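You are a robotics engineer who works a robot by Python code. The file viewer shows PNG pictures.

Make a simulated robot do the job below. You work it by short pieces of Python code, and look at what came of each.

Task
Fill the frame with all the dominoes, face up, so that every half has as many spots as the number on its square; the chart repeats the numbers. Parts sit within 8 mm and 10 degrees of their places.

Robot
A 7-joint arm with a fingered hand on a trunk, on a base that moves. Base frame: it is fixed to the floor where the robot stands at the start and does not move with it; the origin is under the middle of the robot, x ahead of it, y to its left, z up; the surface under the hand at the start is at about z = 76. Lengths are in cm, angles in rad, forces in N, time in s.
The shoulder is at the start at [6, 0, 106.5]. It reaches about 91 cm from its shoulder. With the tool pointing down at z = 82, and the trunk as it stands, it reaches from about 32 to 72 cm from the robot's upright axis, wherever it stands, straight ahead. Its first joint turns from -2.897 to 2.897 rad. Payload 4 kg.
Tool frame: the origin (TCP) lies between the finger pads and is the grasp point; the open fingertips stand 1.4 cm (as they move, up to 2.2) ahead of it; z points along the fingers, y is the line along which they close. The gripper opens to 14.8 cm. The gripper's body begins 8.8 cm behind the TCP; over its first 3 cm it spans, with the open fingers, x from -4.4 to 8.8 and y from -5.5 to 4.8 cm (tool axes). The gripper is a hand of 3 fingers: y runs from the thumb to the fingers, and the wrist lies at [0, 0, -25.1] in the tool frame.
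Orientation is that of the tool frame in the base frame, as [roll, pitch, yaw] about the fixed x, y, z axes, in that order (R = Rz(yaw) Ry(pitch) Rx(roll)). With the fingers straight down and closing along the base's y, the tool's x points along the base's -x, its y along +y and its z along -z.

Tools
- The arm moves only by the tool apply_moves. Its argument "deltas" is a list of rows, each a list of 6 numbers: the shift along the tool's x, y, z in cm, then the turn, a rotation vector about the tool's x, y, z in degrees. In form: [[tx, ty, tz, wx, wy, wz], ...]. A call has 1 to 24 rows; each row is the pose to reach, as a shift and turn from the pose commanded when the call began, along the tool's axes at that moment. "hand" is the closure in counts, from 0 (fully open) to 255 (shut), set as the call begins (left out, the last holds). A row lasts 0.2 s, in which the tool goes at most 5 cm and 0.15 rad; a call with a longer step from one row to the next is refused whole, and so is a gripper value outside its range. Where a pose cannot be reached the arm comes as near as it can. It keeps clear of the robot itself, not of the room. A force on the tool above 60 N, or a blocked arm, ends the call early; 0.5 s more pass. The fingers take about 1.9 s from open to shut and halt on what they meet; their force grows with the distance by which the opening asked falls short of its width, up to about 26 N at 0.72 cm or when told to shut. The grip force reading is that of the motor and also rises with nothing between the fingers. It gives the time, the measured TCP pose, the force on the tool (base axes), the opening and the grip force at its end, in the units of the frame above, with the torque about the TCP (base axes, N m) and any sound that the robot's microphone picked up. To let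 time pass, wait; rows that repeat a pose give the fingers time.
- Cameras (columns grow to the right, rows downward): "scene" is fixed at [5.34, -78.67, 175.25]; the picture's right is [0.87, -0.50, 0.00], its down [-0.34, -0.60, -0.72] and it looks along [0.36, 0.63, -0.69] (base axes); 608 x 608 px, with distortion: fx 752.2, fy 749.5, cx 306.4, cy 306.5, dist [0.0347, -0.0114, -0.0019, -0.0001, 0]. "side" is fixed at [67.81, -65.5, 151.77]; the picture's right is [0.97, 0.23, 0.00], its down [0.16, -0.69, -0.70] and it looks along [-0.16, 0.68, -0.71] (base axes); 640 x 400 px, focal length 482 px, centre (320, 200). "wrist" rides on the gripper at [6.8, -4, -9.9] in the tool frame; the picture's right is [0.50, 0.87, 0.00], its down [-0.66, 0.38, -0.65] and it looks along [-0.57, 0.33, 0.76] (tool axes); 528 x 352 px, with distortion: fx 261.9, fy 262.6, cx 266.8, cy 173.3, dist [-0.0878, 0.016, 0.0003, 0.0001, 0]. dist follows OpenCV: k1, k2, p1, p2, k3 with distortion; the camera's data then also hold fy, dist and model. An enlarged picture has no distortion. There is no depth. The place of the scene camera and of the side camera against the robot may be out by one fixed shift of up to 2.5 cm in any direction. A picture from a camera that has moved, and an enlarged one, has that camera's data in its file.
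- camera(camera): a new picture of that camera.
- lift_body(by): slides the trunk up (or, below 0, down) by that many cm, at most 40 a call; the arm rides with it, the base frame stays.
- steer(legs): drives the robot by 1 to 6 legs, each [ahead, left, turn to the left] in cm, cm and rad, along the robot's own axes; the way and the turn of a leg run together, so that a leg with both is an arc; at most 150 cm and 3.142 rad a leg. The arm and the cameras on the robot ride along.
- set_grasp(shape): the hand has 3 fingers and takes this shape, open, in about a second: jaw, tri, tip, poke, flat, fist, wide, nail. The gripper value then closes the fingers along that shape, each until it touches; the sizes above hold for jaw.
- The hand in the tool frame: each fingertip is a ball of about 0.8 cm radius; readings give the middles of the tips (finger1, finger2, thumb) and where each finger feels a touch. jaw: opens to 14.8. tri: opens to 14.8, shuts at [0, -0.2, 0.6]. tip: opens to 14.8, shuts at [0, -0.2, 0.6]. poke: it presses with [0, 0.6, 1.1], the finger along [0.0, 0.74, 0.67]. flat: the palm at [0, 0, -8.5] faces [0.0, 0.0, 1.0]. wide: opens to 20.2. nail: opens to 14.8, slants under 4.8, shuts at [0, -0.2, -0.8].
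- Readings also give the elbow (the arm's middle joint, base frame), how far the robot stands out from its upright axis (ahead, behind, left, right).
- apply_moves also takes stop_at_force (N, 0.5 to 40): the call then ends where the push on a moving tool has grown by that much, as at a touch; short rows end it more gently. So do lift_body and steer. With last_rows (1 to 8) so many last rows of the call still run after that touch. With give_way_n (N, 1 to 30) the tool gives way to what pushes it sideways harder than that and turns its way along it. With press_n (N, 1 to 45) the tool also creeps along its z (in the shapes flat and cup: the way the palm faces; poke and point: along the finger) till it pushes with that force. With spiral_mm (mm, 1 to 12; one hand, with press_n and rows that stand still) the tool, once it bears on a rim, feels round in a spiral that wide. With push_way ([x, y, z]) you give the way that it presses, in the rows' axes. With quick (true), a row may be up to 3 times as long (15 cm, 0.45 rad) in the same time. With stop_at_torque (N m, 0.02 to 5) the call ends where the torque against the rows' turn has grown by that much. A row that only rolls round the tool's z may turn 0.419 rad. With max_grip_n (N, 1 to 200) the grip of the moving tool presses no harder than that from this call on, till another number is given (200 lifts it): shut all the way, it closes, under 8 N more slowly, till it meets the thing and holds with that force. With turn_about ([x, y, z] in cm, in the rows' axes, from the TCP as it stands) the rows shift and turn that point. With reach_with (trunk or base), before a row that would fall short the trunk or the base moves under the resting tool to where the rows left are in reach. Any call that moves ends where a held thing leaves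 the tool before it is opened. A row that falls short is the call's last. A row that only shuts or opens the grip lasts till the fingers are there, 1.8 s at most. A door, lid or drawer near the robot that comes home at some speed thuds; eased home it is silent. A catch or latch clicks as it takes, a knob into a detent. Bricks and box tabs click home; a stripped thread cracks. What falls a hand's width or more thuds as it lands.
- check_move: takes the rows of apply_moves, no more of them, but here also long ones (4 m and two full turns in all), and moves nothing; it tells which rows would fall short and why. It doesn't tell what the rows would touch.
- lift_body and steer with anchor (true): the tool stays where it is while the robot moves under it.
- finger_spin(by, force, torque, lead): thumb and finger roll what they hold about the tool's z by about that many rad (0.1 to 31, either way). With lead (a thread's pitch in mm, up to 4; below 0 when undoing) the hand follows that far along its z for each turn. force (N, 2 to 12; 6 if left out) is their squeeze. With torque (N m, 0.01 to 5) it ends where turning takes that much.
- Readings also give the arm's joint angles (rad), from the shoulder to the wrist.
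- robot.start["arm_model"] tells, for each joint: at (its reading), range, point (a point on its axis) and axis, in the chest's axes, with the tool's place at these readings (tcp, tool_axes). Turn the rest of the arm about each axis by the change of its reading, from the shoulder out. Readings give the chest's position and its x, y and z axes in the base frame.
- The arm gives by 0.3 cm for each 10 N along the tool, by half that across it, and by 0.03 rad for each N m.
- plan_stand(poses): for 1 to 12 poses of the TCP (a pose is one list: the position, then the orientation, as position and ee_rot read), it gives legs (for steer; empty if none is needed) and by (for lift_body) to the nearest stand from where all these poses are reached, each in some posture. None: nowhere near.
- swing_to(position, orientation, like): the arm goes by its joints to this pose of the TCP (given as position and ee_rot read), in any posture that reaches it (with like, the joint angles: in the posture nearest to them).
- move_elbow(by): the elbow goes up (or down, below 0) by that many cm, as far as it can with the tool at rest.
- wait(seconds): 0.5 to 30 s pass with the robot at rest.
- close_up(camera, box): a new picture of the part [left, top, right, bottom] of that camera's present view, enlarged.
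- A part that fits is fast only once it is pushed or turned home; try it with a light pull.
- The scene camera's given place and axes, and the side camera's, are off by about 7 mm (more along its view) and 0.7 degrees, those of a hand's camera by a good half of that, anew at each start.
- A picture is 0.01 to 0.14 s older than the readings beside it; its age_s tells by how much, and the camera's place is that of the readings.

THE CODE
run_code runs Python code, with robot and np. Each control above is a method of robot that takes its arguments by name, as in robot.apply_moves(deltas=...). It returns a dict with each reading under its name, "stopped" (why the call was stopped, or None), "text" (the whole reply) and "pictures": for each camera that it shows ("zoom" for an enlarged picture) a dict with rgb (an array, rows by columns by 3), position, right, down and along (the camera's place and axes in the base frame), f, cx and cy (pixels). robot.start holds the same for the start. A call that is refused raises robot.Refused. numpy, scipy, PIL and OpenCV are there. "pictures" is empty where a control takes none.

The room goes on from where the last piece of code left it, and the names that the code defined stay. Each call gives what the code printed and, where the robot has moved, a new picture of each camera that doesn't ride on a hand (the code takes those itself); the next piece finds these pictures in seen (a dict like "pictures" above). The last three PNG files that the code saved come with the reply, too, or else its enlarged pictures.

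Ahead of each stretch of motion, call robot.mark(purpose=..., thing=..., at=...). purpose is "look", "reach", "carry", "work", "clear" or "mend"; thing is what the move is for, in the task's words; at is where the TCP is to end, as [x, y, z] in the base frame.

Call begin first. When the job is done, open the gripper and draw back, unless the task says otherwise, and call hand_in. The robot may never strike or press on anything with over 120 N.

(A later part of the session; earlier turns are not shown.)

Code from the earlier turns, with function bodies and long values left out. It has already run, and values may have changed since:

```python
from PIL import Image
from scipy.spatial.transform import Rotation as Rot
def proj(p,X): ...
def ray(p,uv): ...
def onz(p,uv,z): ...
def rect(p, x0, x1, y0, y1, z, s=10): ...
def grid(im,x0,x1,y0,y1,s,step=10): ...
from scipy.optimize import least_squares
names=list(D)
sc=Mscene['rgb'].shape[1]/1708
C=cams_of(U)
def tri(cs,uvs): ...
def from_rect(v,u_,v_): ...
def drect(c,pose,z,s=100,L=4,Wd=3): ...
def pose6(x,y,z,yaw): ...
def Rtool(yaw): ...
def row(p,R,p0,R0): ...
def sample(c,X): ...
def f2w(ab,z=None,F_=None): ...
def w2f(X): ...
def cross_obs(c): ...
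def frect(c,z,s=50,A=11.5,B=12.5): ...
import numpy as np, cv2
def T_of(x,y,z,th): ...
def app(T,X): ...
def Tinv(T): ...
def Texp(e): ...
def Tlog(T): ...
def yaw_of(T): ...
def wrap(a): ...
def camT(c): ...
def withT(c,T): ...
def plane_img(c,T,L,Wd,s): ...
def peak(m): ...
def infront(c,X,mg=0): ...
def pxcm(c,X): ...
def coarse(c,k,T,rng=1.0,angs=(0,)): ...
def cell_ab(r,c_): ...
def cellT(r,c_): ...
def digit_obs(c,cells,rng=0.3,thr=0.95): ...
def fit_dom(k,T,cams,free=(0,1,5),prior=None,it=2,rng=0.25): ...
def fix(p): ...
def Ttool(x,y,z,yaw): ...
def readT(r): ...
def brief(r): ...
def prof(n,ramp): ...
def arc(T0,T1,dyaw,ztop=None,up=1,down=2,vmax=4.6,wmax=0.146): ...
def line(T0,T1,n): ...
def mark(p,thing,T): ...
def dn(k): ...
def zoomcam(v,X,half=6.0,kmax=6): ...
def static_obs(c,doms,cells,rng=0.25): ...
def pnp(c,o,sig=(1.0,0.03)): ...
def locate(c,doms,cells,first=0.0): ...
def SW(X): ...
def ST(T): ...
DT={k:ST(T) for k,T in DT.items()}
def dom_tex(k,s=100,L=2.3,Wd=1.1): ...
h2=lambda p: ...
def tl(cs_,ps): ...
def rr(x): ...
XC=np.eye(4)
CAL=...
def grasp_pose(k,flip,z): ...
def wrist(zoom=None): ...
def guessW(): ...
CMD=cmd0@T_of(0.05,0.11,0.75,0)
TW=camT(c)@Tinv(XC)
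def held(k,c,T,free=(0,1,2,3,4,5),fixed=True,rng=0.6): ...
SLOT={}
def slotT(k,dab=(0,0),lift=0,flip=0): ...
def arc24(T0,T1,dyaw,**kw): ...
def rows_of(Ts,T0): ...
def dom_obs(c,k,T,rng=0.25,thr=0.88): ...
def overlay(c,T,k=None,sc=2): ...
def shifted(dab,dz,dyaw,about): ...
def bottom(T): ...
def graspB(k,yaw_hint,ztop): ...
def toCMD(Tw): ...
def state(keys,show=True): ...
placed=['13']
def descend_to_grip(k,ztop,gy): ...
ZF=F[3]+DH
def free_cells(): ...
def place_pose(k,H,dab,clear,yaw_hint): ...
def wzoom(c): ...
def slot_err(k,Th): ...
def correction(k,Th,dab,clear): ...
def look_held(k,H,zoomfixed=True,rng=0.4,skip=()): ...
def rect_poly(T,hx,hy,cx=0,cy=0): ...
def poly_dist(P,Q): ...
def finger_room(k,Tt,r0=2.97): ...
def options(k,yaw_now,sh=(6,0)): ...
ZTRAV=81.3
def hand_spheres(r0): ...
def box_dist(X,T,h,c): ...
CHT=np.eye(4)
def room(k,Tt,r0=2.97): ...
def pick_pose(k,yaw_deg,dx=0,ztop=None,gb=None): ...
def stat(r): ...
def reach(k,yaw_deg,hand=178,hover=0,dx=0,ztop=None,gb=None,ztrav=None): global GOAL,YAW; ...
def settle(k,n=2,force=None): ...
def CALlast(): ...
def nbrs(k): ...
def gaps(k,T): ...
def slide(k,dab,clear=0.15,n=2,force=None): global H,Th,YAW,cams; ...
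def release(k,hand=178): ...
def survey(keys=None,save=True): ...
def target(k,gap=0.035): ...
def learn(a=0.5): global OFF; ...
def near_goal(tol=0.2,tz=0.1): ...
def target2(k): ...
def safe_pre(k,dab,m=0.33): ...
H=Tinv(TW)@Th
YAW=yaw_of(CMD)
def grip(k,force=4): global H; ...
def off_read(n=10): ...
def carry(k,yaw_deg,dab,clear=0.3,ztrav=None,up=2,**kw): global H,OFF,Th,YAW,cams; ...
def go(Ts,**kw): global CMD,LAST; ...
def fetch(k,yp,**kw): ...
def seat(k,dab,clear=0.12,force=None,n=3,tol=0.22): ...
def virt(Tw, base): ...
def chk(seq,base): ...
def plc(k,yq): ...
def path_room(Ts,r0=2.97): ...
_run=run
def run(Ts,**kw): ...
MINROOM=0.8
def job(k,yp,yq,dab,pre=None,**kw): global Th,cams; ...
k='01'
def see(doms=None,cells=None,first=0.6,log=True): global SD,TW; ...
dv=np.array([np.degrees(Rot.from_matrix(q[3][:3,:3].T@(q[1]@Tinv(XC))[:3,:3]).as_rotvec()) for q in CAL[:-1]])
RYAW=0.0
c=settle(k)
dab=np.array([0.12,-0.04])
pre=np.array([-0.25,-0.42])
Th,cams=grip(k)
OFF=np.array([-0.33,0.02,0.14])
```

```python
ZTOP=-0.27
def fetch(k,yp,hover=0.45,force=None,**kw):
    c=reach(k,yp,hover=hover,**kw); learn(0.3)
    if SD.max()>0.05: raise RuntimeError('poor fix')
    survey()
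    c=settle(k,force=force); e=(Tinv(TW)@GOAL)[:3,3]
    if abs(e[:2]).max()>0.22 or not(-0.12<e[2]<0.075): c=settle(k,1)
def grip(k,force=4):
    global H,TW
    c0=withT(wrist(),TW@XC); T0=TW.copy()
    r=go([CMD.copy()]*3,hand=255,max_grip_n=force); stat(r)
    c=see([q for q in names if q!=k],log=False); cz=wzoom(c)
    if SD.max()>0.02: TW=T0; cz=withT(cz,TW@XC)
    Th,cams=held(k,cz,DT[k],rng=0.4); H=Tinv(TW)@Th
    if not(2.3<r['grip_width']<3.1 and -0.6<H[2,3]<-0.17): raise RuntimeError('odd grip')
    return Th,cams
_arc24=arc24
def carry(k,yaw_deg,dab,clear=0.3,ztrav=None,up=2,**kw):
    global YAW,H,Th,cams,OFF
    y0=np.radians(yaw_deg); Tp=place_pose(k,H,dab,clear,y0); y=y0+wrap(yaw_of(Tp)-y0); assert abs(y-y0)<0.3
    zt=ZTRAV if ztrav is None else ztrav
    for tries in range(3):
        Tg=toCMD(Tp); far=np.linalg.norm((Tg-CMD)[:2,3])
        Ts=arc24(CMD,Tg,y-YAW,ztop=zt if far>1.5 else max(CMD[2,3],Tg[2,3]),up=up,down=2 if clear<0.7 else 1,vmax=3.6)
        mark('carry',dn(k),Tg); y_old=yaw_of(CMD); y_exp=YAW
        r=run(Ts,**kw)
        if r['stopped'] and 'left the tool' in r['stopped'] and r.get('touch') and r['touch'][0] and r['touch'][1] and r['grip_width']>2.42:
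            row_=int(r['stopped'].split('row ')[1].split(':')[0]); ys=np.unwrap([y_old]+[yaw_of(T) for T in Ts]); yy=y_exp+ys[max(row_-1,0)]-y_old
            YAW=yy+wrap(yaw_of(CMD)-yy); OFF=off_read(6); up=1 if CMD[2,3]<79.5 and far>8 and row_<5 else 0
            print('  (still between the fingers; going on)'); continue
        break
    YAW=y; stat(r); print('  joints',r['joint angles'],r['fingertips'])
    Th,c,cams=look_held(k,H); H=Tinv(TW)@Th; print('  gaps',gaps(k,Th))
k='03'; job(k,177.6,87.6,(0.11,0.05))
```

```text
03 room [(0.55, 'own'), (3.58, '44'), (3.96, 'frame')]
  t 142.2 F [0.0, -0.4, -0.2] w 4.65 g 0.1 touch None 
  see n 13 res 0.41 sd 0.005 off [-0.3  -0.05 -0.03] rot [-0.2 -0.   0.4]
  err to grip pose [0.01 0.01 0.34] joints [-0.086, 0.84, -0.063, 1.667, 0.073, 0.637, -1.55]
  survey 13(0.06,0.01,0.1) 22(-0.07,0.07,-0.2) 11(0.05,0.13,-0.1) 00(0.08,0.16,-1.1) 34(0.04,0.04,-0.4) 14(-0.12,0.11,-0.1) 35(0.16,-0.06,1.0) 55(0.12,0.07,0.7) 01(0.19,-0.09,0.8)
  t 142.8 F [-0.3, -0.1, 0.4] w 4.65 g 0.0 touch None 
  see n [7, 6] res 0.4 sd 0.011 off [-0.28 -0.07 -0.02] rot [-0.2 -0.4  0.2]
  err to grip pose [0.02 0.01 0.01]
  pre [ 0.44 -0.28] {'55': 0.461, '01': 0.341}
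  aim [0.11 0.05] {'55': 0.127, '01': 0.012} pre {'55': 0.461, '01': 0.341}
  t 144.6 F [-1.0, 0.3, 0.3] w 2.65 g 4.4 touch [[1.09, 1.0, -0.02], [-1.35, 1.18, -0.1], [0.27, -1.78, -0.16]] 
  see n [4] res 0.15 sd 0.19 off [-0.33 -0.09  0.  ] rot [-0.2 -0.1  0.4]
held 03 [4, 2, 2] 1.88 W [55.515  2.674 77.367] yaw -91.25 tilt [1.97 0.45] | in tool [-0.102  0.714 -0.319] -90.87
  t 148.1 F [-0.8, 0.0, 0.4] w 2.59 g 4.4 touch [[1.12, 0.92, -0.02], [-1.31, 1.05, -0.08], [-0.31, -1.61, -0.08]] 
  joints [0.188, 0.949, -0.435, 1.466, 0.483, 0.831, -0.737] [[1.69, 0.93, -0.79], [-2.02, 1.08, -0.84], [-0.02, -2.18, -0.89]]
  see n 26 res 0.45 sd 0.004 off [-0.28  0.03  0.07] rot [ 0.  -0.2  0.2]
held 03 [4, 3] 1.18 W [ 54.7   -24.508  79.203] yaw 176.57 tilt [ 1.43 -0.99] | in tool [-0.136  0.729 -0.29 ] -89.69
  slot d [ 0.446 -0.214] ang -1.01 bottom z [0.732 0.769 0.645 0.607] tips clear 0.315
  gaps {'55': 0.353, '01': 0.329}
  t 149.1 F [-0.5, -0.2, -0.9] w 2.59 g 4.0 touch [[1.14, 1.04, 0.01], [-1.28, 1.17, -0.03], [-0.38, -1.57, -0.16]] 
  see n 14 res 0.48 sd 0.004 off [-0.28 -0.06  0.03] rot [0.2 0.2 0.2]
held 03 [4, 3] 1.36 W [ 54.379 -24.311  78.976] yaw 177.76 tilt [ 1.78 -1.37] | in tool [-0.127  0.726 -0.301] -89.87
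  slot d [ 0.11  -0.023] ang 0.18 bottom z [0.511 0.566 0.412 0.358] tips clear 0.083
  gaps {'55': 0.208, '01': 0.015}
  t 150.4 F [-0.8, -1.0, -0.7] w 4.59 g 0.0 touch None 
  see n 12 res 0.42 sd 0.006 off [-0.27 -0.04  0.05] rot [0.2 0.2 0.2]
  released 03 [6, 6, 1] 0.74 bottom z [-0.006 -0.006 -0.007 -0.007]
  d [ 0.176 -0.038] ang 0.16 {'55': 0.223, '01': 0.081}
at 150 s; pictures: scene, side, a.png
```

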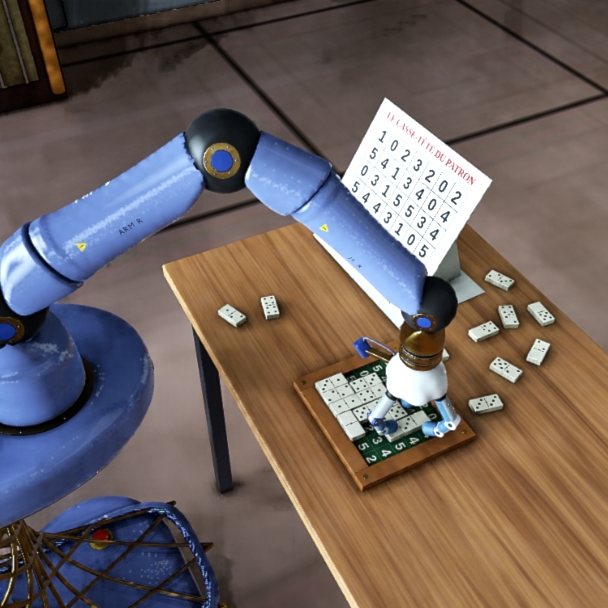

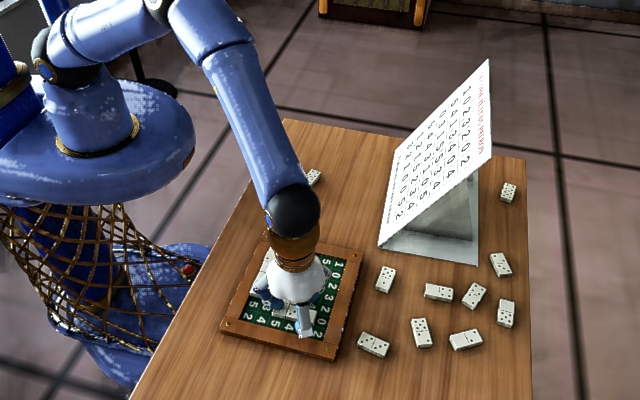

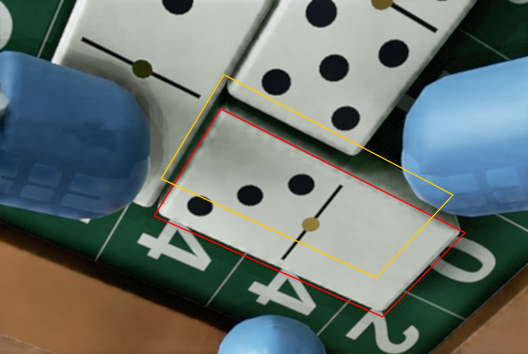

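```python
def slide(k,dab,clear=0.15,n=3,force=None):
    global H,Th,cams,YAW
    Tg=correction(k,Th,dab,clear); YAW+=wrap(yaw_of(Tg)-yaw_of(CMD)); Ts=line(CMD,Tg,n)
    g0=gaps(k,Th)
    if min(g0.values(),default=1)<0.08:   # over the rim or a neighbour: across first, then down
        e=Tlog(Tinv(CMD)@Tg); Ts=[CMD@Texp(e*s) for s in(0.45,0.95,1,1)]
        for T,s in zip(Ts,(0,0.1,0.6,1)): T[2,3]=CMD[2,3]+s*(Tg[2,3]-CMD[2,3])
    mark('carry',dn(k),Tg); r=go(Ts,**({} if force is None else dict(stop_at_force=force))); stat(r)
    Th,c,cams=look_held(k,H,skip=nbrs(k)); H=Tinv(TW)@Th
    g=gaps(k,Th); print('  gaps',g); return g
def job(k,yp,yq,dab,pre=None,clear=0.3,**kw):
    global Th,cams
    fetch(k,yp,**kw)
    dab=np.array(dab() if callable(dab) else dab)
    pre=safe_pre(k,dab) if pre is None else np.array(pre)
    print('  aim',dab,gaps(k,slotT(k,dab)),'pre',gaps(k,slotT(k,pre)))
    Th,cams=grip(k)
    carry(k,yq,pre,clear)
    seat(k,dab)
k='44'; job(k,163.9,87.6,(0.14,0.09),(0.4,-0.3),0.45)
```

```text
44 room [(0.55, 'own'), (1.92, '12'), (10.62, 'frame')]
  t 153.5 F [-0.1, 0.5, 0.5] w 4.63 g 0.1 touch None 
  see n 15 res 0.51 sd 0.006 off [-0.27 -0.1  -0.06] rot [-0.  -0.1  0.1]
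  err to grip pose [0.04 0.07 0.33] joints [-0.307, 0.714, -0.101, 1.958, 0.141, 0.476, -1.185]
  survey 13(0.07,0.01,0.1) 22(-0.07,0.07,-0.2) 11(0.05,0.13,-0.1) 00(0.08,0.16,-1.1) 34(0.04,0.04,-0.3) 14(-0.12,0.11,-0.1) 35(0.16,-0.06,1.0) 55(0.12,0.07,0.7) 01(0.19,-0.09,0.8) 03(0.18,-0.03,0.2)
  t 154.3 F [-0.7, 0.6, 0.2] w 4.63 g 0.1 touch None 
  see n 15 res 0.59 sd 0.006 off [-0.25 -0.02  0.04] rot [-0.1 -0.1  0. ]
  err to grip pose [-0.   -0.08  0.1 ]
  t 154.7 F [-0.4, -0.2, 0.0] w 4.63 g 0.1 touch None 
  see n 15 res 0.47 sd 0.005 off [-0.24 -0.04  0.01] rot [-0.1 -0.1 -0. ]
  err to grip pose [ 0.01  0.02 -0.03]
  aim [0.14 0.09] {'rimR': 0.131, '01': 0.04, '03': -0.051} pre {'rimR': -0.259, '01': 0.356, '03': 0.34}
  t 156.5 F [0.3, -0.3, -0.5] w 2.68 g 4.2 touch [[1.26, 1.16, -0.1], [-1.1, 1.17, -0.03], [-0.4, -1.59, -0.24]] 
  see n [4] res 0.05 sd 0.024 off [-0.25 -0.03  0.01] rot [-0.1 -0.   0. ]
held 44 [7, 2, 3] 2.12 W [47.504 10.34  77.358] yaw 73.16 tilt [0.76 0.46] | in tool [ 0.079  0.768 -0.348] 90.74
  t 160.3 F [0.6, 0.0, -0.3] w 2.62 g 3.7 touch [[1.4, 1.11, -0.13], [-1.03, 0.98, -0.09], [-0.05, -1.6, -0.17]] 
  joints [0.248, 0.976, -0.428, 1.405, 0.473, 0.859, -0.796] [[1.87, 0.89, -0.75], [-1.68, 0.95, -0.83], [-0.01, -2.15, -0.91]]
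  see n 21 res 0.37 sd 0.008 off [-0.27 -0.   -0.18] rot [0.2 0.  0.4]
held 44 [7, 5, 2] 1.79 W [ 54.537 -26.919  79.196] yaw -1.42 tilt [1.02 0.15] | in tool [ 0.166  0.777 -0.347] 90.12
  slot d [ 0.394 -0.169] ang 1.00 bottom z [0.635 0.642 0.728 0.72 ] tips clear 0.254
  gaps {'rimR': -0.17, '01': 0.27, '03': 0.188}
STOPPED stopped in row 3: the held thing left the tool; the commanded pose is now the measured one [53.94, -26.85, 78.79] None
  t 161.3 F [-0.7, 0.0, 0.4] w 1.35 g 0.0 touch None 
Traceback (most recent call last):
  File "code59", line 21, in <module>
    k='44'; job(k,163.9,87.6,(0.14,0.09),(0.4,-0.3),0.45)
            ~~~^^^^^^^^^^^^^^^^^^^^^^^^^^^^^^^^^^^^^^^^^^
  File "code59", line 20, in job
    seat(k,dab)
    ~~~~^^^^^^^
  File "code53", line 4, in seat
    g=slide(k,dab,clear,force=force,n=n); learn(0.3)
  File "code59", line 9, in slide
    mark('carry',dn(k),Tg); r=go(Ts,**({} if force is None else dict(stop_at_force=force))); stat(r)
                                                                                             ~~~~^^^
RuntimeError: stopped
at 162 s; pictures: scene, side, 541_zoom.png, 542_zoom.png, 543_zoom.png
```

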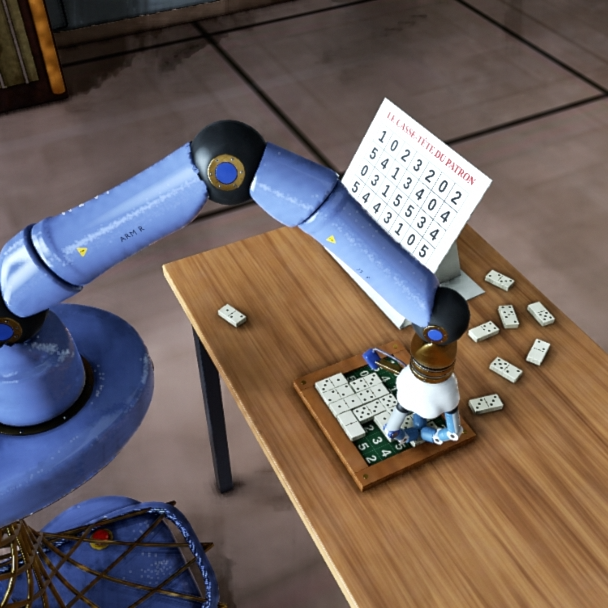

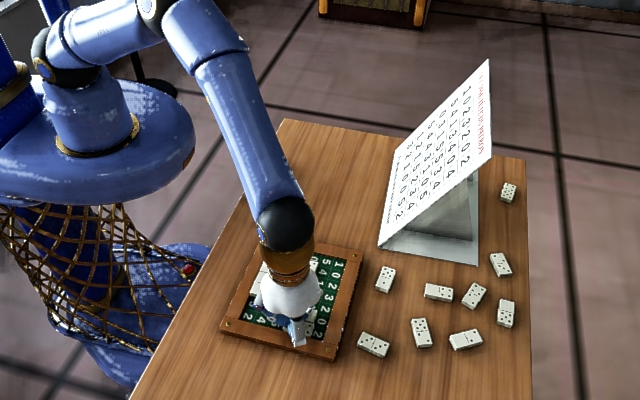

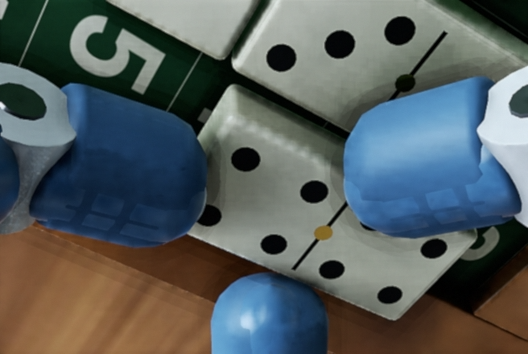

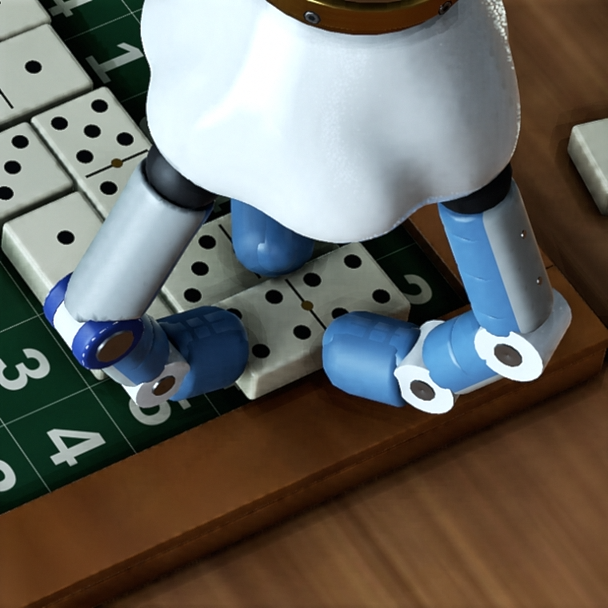

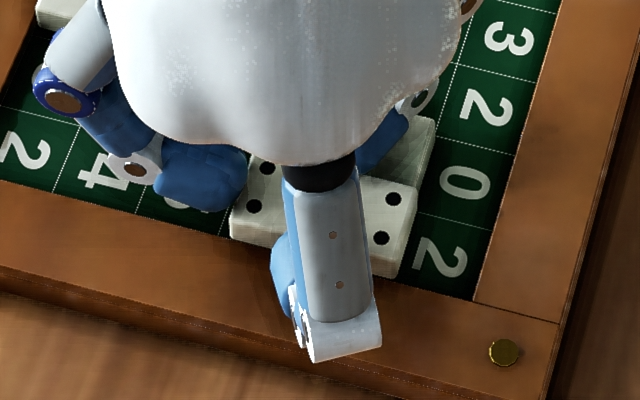

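```python
print(LAST['text'])
c=see([q for q in names if q not in('44','03','01')],log=False); cz=wzoom(c)
cams=[cz]+[zoomcam(v,f2w(SLOT[k]['ab'],ZF),3) for v in('scene','side')]
T,sc_=coarse(cams[1],k,slotT(k,(0.15,0.05)),0.6,np.radians([-4,0,4])); print(sc_)
T,n,e_=fit_dom(k,T,cams,(0,1,2,3,4,5),it=4); print(n,e_,bottom(T))
for z,f in zip(cams,'abc'): Image.fromarray(overlay(z,T)).save(f+'.png')
```

```text
time_s: 161.3
position: [53.94, -26.85, 78.79]
ee_rot: [3.139, -0.001, 1.532]
contact_force: [-0.7, 0.0, 0.4]
torque: [0.0, 0.0, -0.02]
grip_width: 1.35
grasp_force: 0.0
shape: nail
fingertips: [[1.3, 0.69, -0.8], [-1.06, 0.56, -0.82], [0.02, -1.66, -0.82]]
joint angles: [0.243, 0.972, -0.429, 1.415, 0.475, 0.857, -0.782]
elbow: [34.47, -8.61, 122.72]
joints allow a turn about the tool's z of: [4.189, -3.142]
trunk travel left (down, up): [-49.9, 9.1]
robot x, y, heading: [-0.51, -0.13, -0.001]
stands out: [59.5, 28.5, 31.8, 33.2]
chest position: [-0.07, 0.04, 106.32]
chest axes: [[1.0, 0.0, -0.0001], [0.0, 1.0, 0.0], [0.0001, 0.0, 1.0]]
stopped in row 3: the held thing left the tool; the commanded pose is now the measured one
  see n 13 res 0.33 sd 0.012 off [-0.28 -0.05  0.15] rot [-0.   0.1  0.1]
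0.044958767
0 0 [[ 0.034 -8.436  0.   ]
 [-0.133 -6.041  0.   ]
 [ 4.655 -5.707  0.   ]
 [ 4.823 -8.101  0.   ]]
at 162 s; pictures: a.png, b.png, c.png
```

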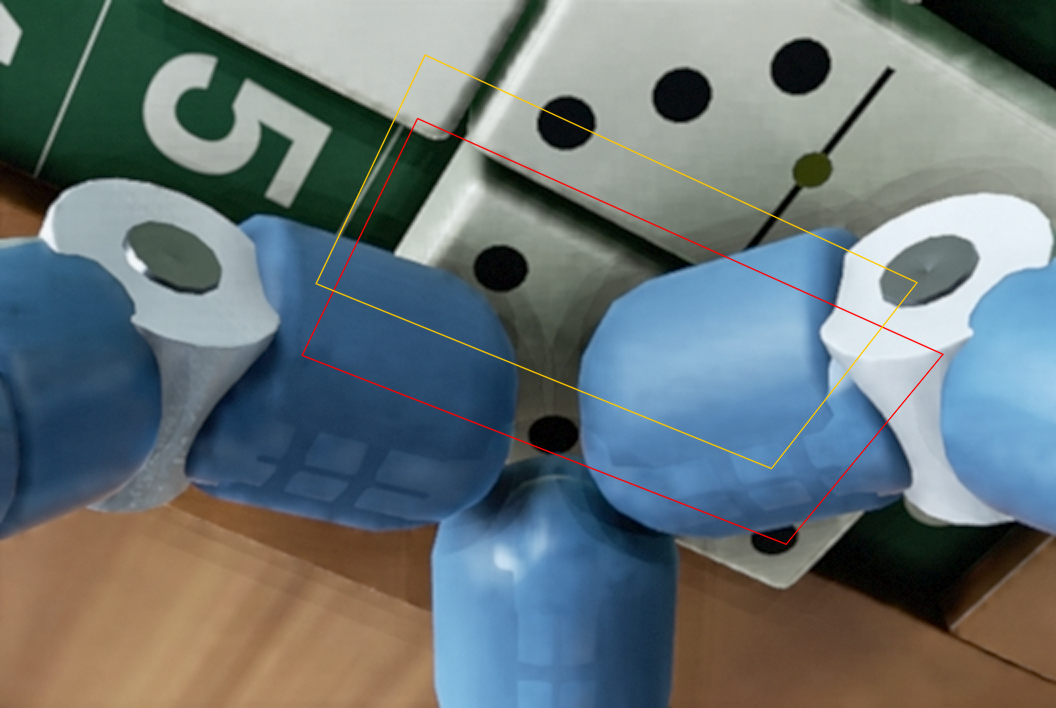

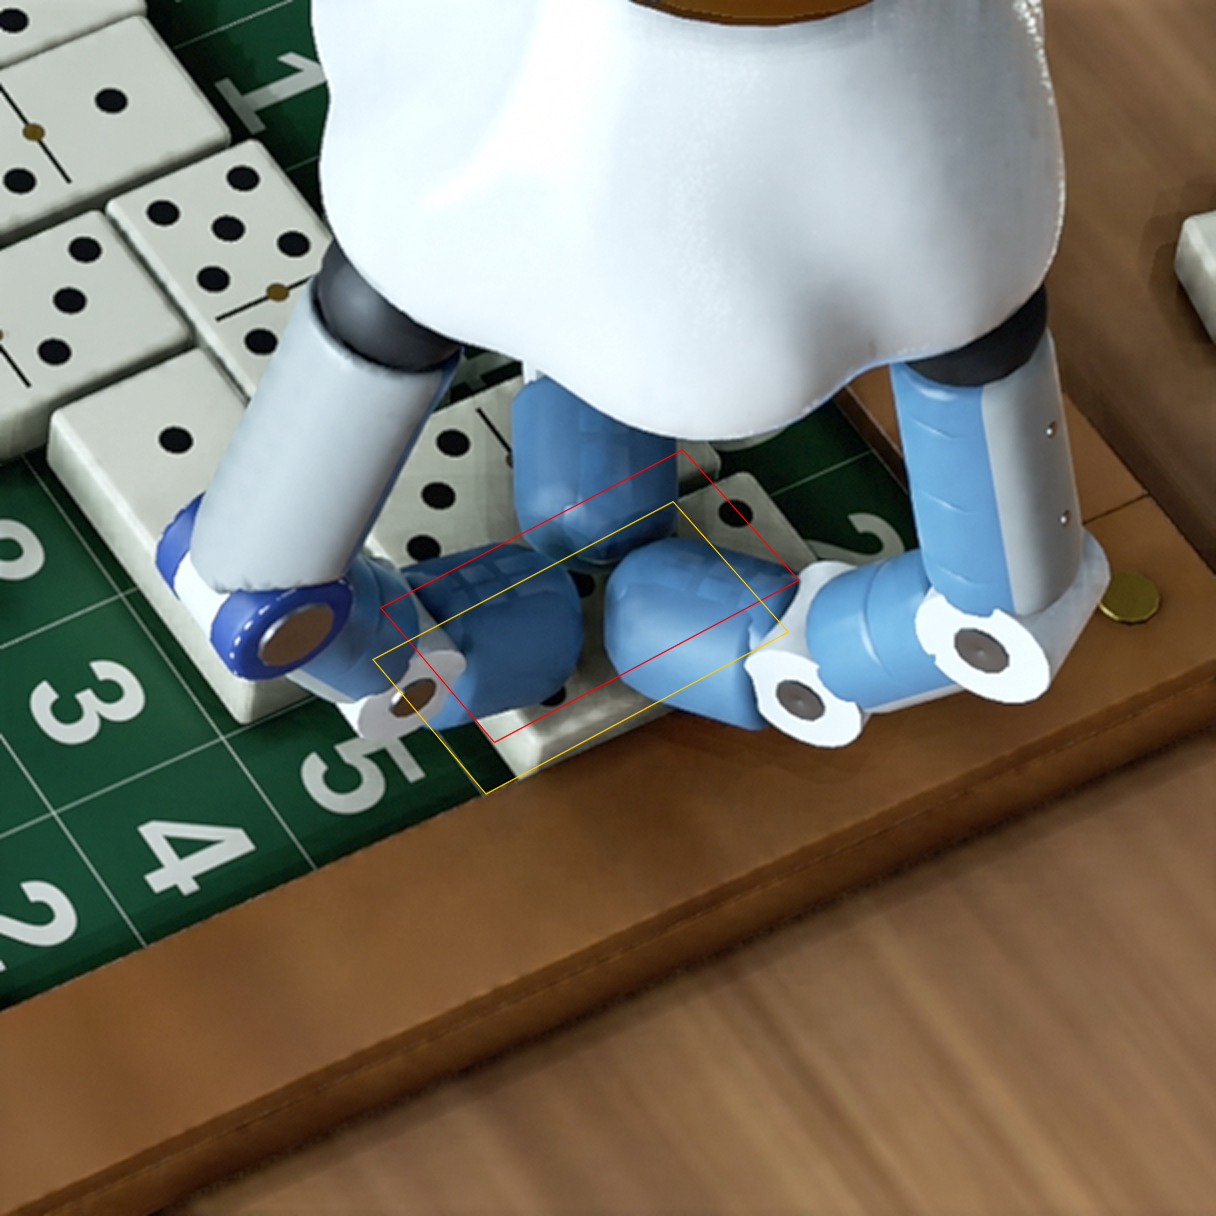

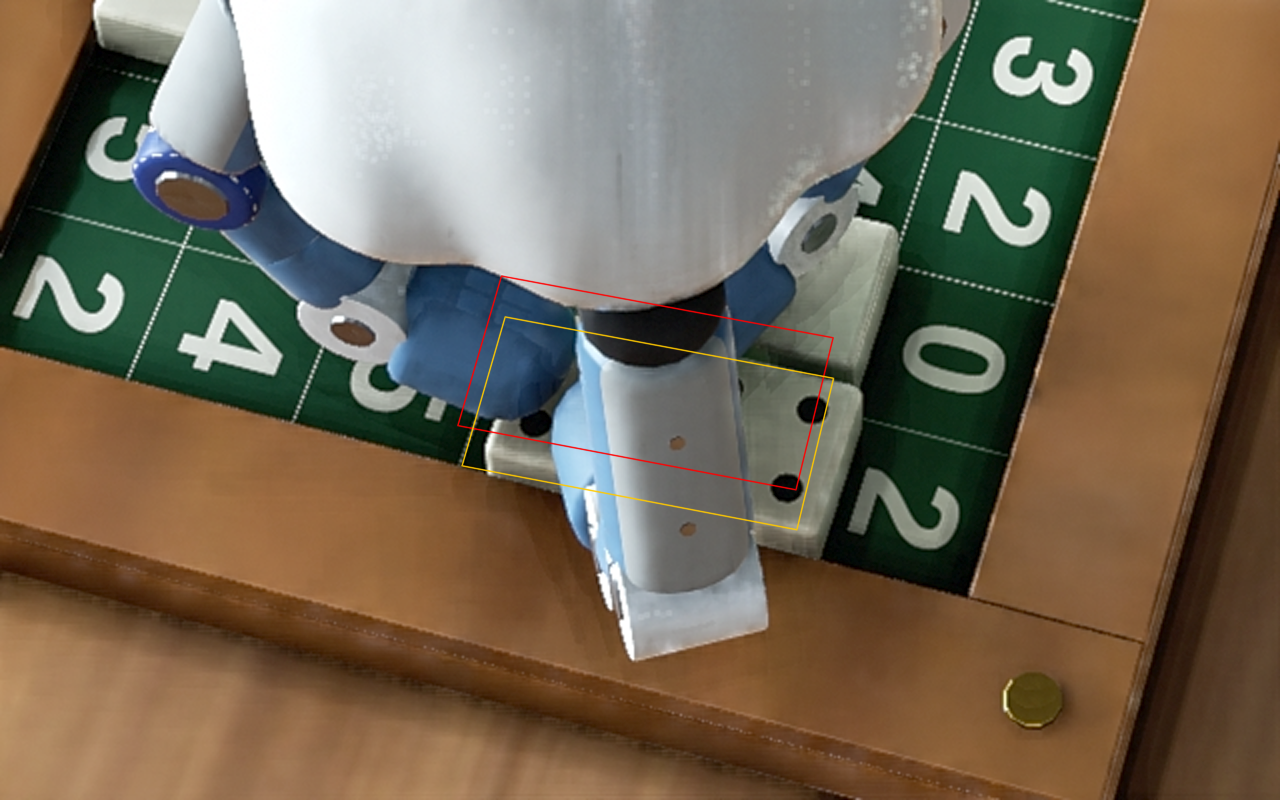

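```python
DT['44']=slotT('44',(0.3,0.0))
T,n,e_=fit_dom('44',DT['44'],cams,(0,1,5),it=3); print(n,e_,bottom(T)); DT['44']=T; placed.append('44')
YAW=yaw_of(CMD); OFF=0.5*(off_read(6)+TW[:3,3]-CMD[:3,3]); print(OFF)
ZTOP=-0.21
k='12'; c=reach(k,17.5,hover=0.45); learn(0.3); cams=survey()
for q in('44','03'):
    T,n,e_=fit_dom(q,DT[q],cams,(0,1,2,3,4,5)); print(q,n,bottom(T)[:,2],gaps(q,DT[q]))
Image.fromarray(cv2.resize(zoomcam('side',f2w(np.zeros(2),ZF),8.5)['rgb'],None,fx=2,fy=2,interpolation=cv2.INTER_CUBIC)).save('a.png')
```

```text
[1, 2] 0.6365083779110908 [[ 0.473 -8.688  0.   ]
 [ 0.473 -6.288  0.   ]
 [ 5.273 -6.289  0.   ]
 [ 5.273 -8.689  0.   ]]
[-0.27354594 -0.01701966  0.1426454 ]
12 room [(0.58, 'own'), (15.91, 'frame'), (17.4, 'chart')]
  t 164.8 F [-0.1, 0.4, 0.7] w 4.27 g 0.2 touch None 
  see n [6, 6] res 0.23 sd 0.01 off [-0.39 -0.02  0.2 ] rot [-0.2 -0.2  0.2]
  err to grip pose [0.11 0.03 0.5 ] joints [-0.876, 0.719, -0.613, 2.185, 0.89, 0.501, 0.827]
  survey 13(0.07,0.00,0.1) 22(-0.07,0.07,-0.2) 11(0.04,0.12,-0.2) 00(0.08,0.16,-1.1) 34(0.04,0.04,-0.3) 14(-0.12,0.10,-0.1) 35(0.15,-0.06,1.0) 55(0.12,0.07,0.7) 01(0.18,-0.09,0.8) 03(0.18,0.06,0.1) 44(0.39,-0.05,-0.0)
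44 [11, 10, 11] [-0.004 -0.003  0.002  0.   ] {'rimR': -0.007, '01': 0.299, '03': 0.186}
03 [6, 6, 5, 6, 6] [-0.004 -0.003 -0.005 -0.006] {'55': 0.119, '01': 0.092, '44': 0.186}
at 165 s; pictures: scene, side, a.png
```

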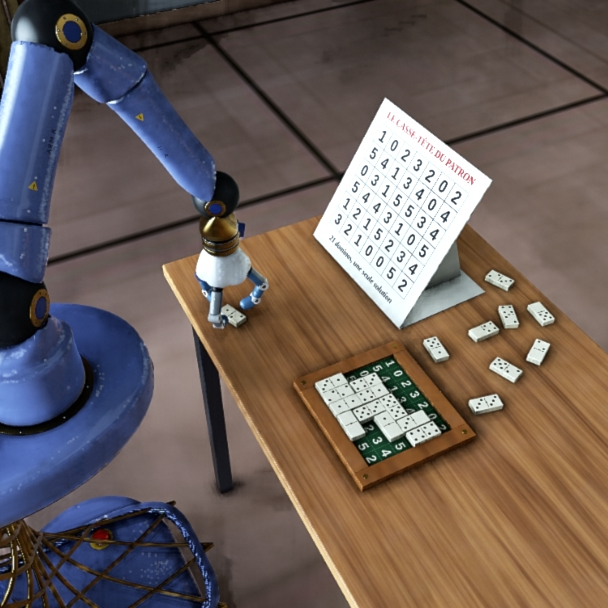

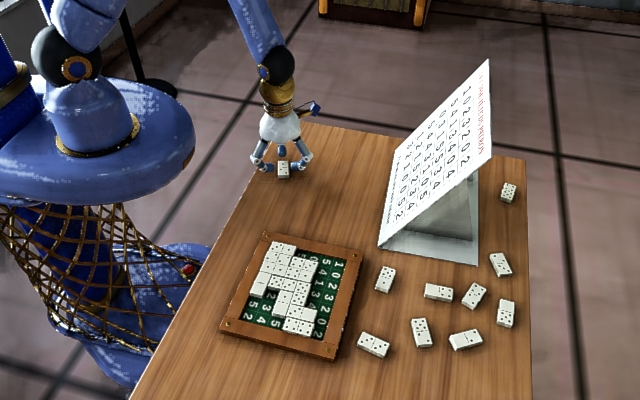

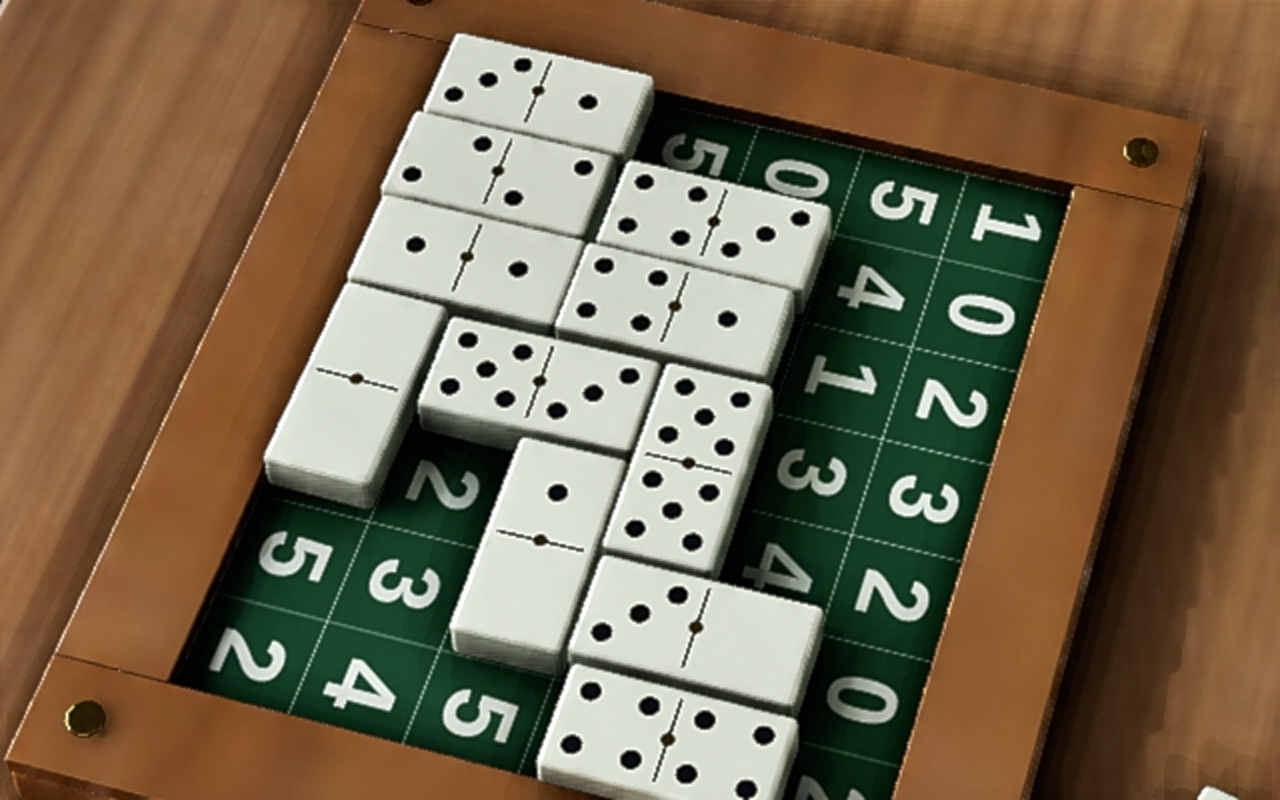

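```python
def final_settle(k,force=None):
    c=settle(k,force=force); e=(Tinv(TW)@GOAL)[:3,3]
    if abs(e[:2]).max()>0.22 or not(-0.06<e[2]<0.06): c=settle(k,1)
final_settle(k)
dab=np.array([-0.2,0.04]); pre=np.array([-0.02,-0.05]); print(gaps(k,slotT(k,dab)))
pre=np.array([0.3,0.0]); print(gaps(k,slotT(k,pre)))
Th,cams=grip(k,3.5)
OFF=np.array([-0.3,0.0,0.13])
carry(k,87.6,pre,0.5)
```

```text
t 165.7 F [-0.5, 0.7, -0.4] w 4.27 g 0.1 touch None 
  see n [6, 6] res 0.21 sd 0.01 off [-0.4   0.02  0.14] rot [-0.1 -0.2  0.3]
  err to grip pose [ 0.    0.03 -0.05]
{'rimF': 0.281, '34': 0.067, '14': 0.075, '55': 0.078}
{'rimF': -0.219, '34': 0.428, '14': 0.575, '55': 0.335}
  t 167.2 F [-0.1, 0.9, -0.1] w 2.65 g 4.1 touch [[1.1, 1.18, -0.09], [-1.34, 1.14, 0.03], [-0.12, -1.56, -0.24]] 
  see n [4] res 0.16 sd 0.351 off [-0.37  0.16  0.12] rot [-0.3 -0.3  0.2]
held 12 [4, 3, 4] 2.16 W [40.574 11.685 77.385] yaw -72.4 tilt [-3.18 -0.95] | in tool [-0.102  0.743 -0.337] 90.17
  t 170.9 F [-0.4, 0.2, -0.3] w 2.65 g 3.8 touch [[1.05, 1.1, -0.13], [-1.26, 1.18, -0.01], [0.04, -1.47, -0.21]] 
  joints [0.051, 0.93, -0.41, 1.485, 0.449, 0.82, -0.583] [[1.68, 0.87, -0.82], [-1.87, 1.0, -0.79], [-0.02, -2.19, -0.86]]
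  see n 64 res 0.35 sd 0.003 off [-0.33 -0.03  0.2 ] rot [-0.2  0.1  0. ]
held 12 [5, 3, 1] 1.27 W [ 57.28  -16.957  79.522] yaw -2.13 tilt [-1.57 -1.03] | in tool [-0.097  0.727 -0.361] 89.9
  slot d [0.282 0.   ] ang 0.29 bottom z [1.095 1.049 0.921 0.967] tips clear 0.568
  gaps {'rimF': -0.207, '34': 0.404, '14': 0.551, '55': 0.325}
at 171 s; pictures: scene, side, 577_zoom.png, 578_zoom.png, 579_zoom.png
```

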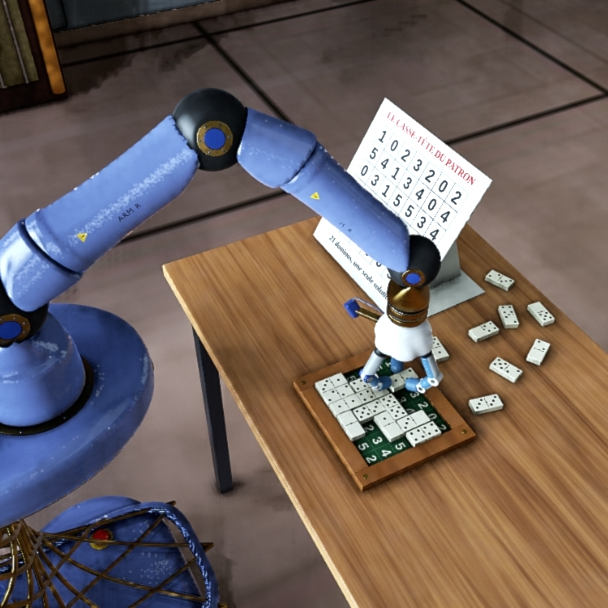

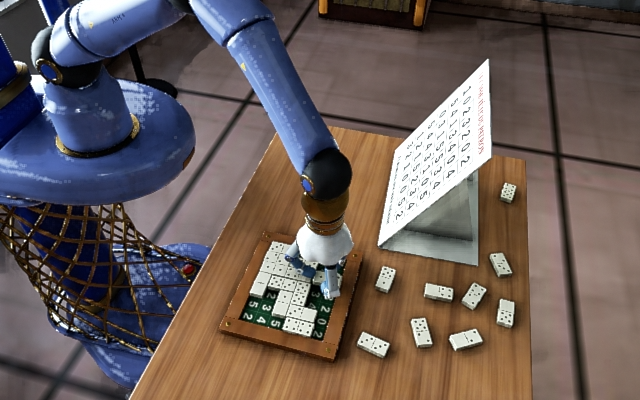

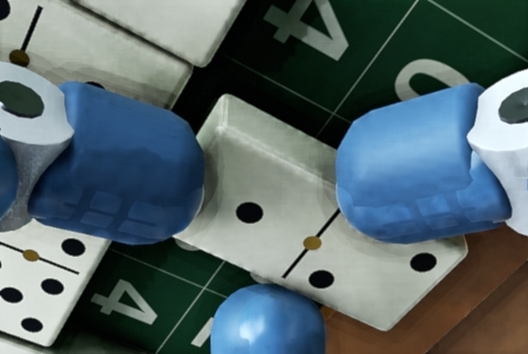

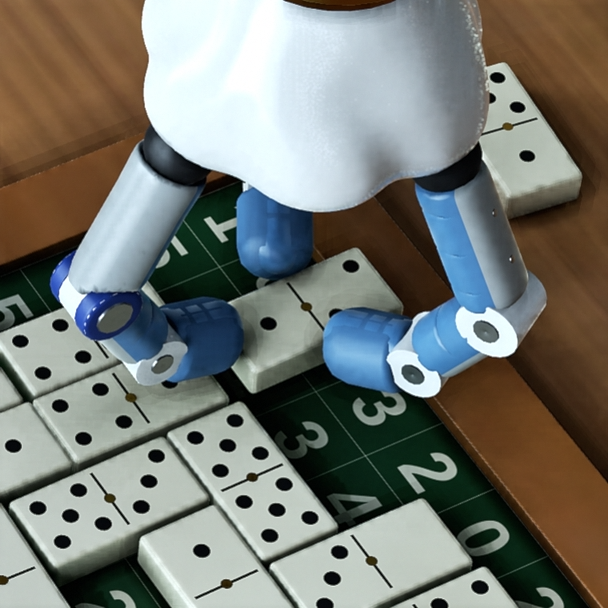

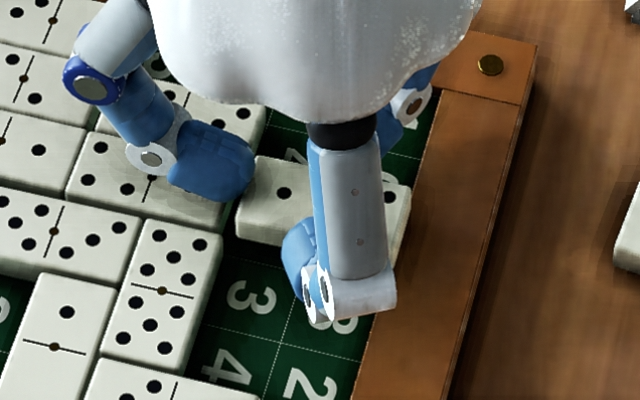

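```python
def slide(k,dab,clear=0.15,n=3,force=None):
    global H,Th,cams,YAW
    Tg=correction(k,Th,dab,clear); YAW+=wrap(yaw_of(Tg)-yaw_of(CMD)); Ts=line(CMD,Tg,n)
    g0=gaps(k,Th); dz=Tg[2,3]-CMD[2,3]
    if min(g0.values(),default=1)<0.08 and dz<0:   # over the rim or a neighbour: across first, then down
        overdom=any(v<0.08 for q,v in g0.items() if not q.startswith('rim'))
        s0=0 if overdom else float(np.clip((bottom(Th)[:,2].min()-0.66)/-dz,0,1))
        e=Tlog(Tinv(CMD)@Tg); Ts=[CMD@Texp(e*s) for s in(0.3,0.75,1,1)]
        for T,s in zip(Ts,(0.7*s0,s0,s0+0.3*(1-s0),1)): T[2,3]=CMD[2,3]+s*dz
    mark('carry',dn(k),Tg); r=go(Ts,**({} if force is None else dict(stop_at_force=force))); stat(r)
    Th,c,cams=look_held(k,H,skip=nbrs(k)); H=Tinv(TW)@Th
    g=gaps(k,Th); print('  gaps',g); return g
seat(k,dab)
```

```text
t 171.9 F [0.3, 0.4, -0.1] w 2.65 g 4.0 touch [[1.14, 1.08, -0.09], [-1.33, 1.23, -0.05], [0.11, -1.59, -0.17]] 
  see n 60 res 0.37 sd 0.002 off [-0.28 -0.08  0.14] rot [-0.2  0.1  0.3]
held 12 [5, 3, 1] 1.29 W [ 56.853 -16.943  79.021] yaw -2.13 tilt [-1.57 -1.02] | in tool [-0.096  0.726 -0.363] 89.88
  slot d [-0.146 -0.004] ang 0.29 bottom z [0.593 0.548 0.42  0.465] tips clear 0.064
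  gaps {'rimF': 0.221, '34': 0.124, '14': 0.124, '55': 0.023}
  t 173.1 F [0.0, 0.3, 0.3] w 4.62 g 0.1 touch None 
  see n 60 res 0.37 sd 0.003 off [-0.28 -0.08  0.16] rot [-0.2  0.1  0.3]
  released 12 [6, 6, 1] 0.66 bottom z [ 0.001  0.    -0.001  0.   ]
  d [-0.035 -0.042] ang -0.32 {'rimF': 0.109, '34': 0.134, '14': 0.24, '55': 0.01}
at 173 s; pictures: scene, side, a.png
```

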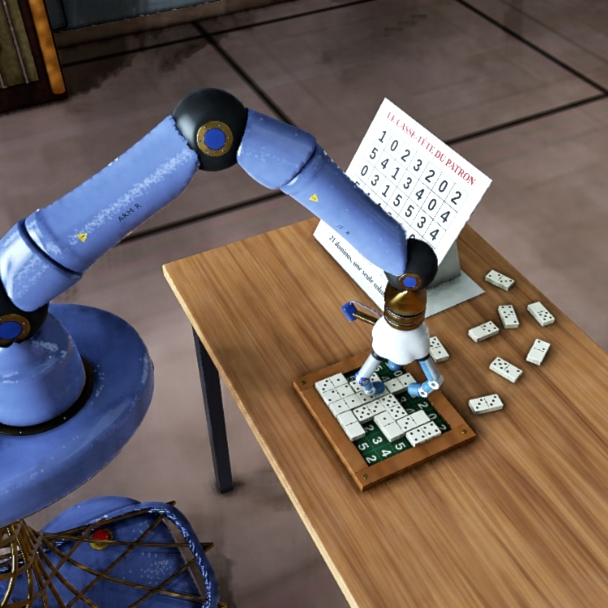

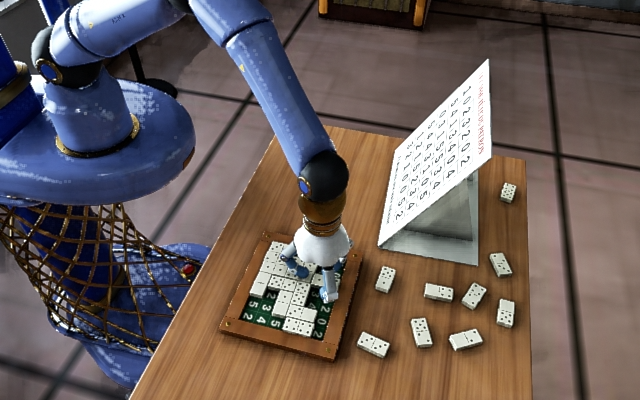

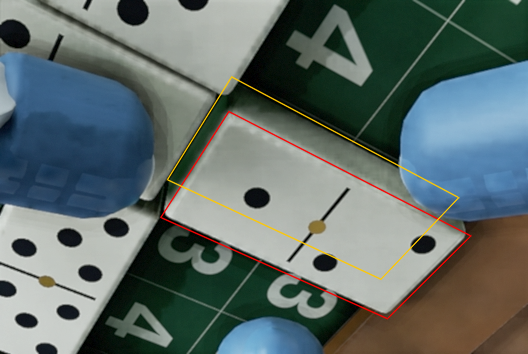

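```python
c=see(log=False)
print('brace',onz(C['side'],np.array([[1185,625],[1607,696],[1611,331],[1640,845],[1640,275.]]),76.45).round(1))
print('brace corner',tri([C['side'],C['scene']],[(1607,696),np.array([1217,183])*sc]))
d=ray(C['side'],np.array([1572,330.])); o=C['side']['position']; y1=onz(C['side'],np.array([1607,696.]),76.45)[1]; print('rear edge',o+d*(y1-o[1])/d[1])
im=(255*(c['rgb']/255.)**0.6).astype(np.uint8)
Image.fromarray(im).resize((1056,704),Image.LANCZOS).save('a.png')
Image.fromarray(grid(rect(c,20,130,-140,0,76.2,7),20,130,-140,0,7)).save('b.png')
z=wrist([0,200,230,352]); Image.fromarray((255*(z['rgb']/255.)**0.6).astype(np.uint8)).resize((1056,704),Image.LANCZOS).save('c.png')
```

```text
see n 67 res 0.39 sd 0.003 off [-0.28 -0.08  0.16] rot [-0.2  0.1  0.3]
brace [[69.1  0.4 76.4]
 [83.   0.5 76.4]
 [82.9 18.6 76.4]
 [84.1 -5.5 76.4]
 [84.  22.  76.4]]
brace corner (array([83.00271097,  0.51101522, 76.44142572]), [np.float64(0.7), np.float64(0.7)])
rear edge [78.42541635  0.53463796 92.09505873]
at 173 s; pictures: a.png, b.png, c.png
```

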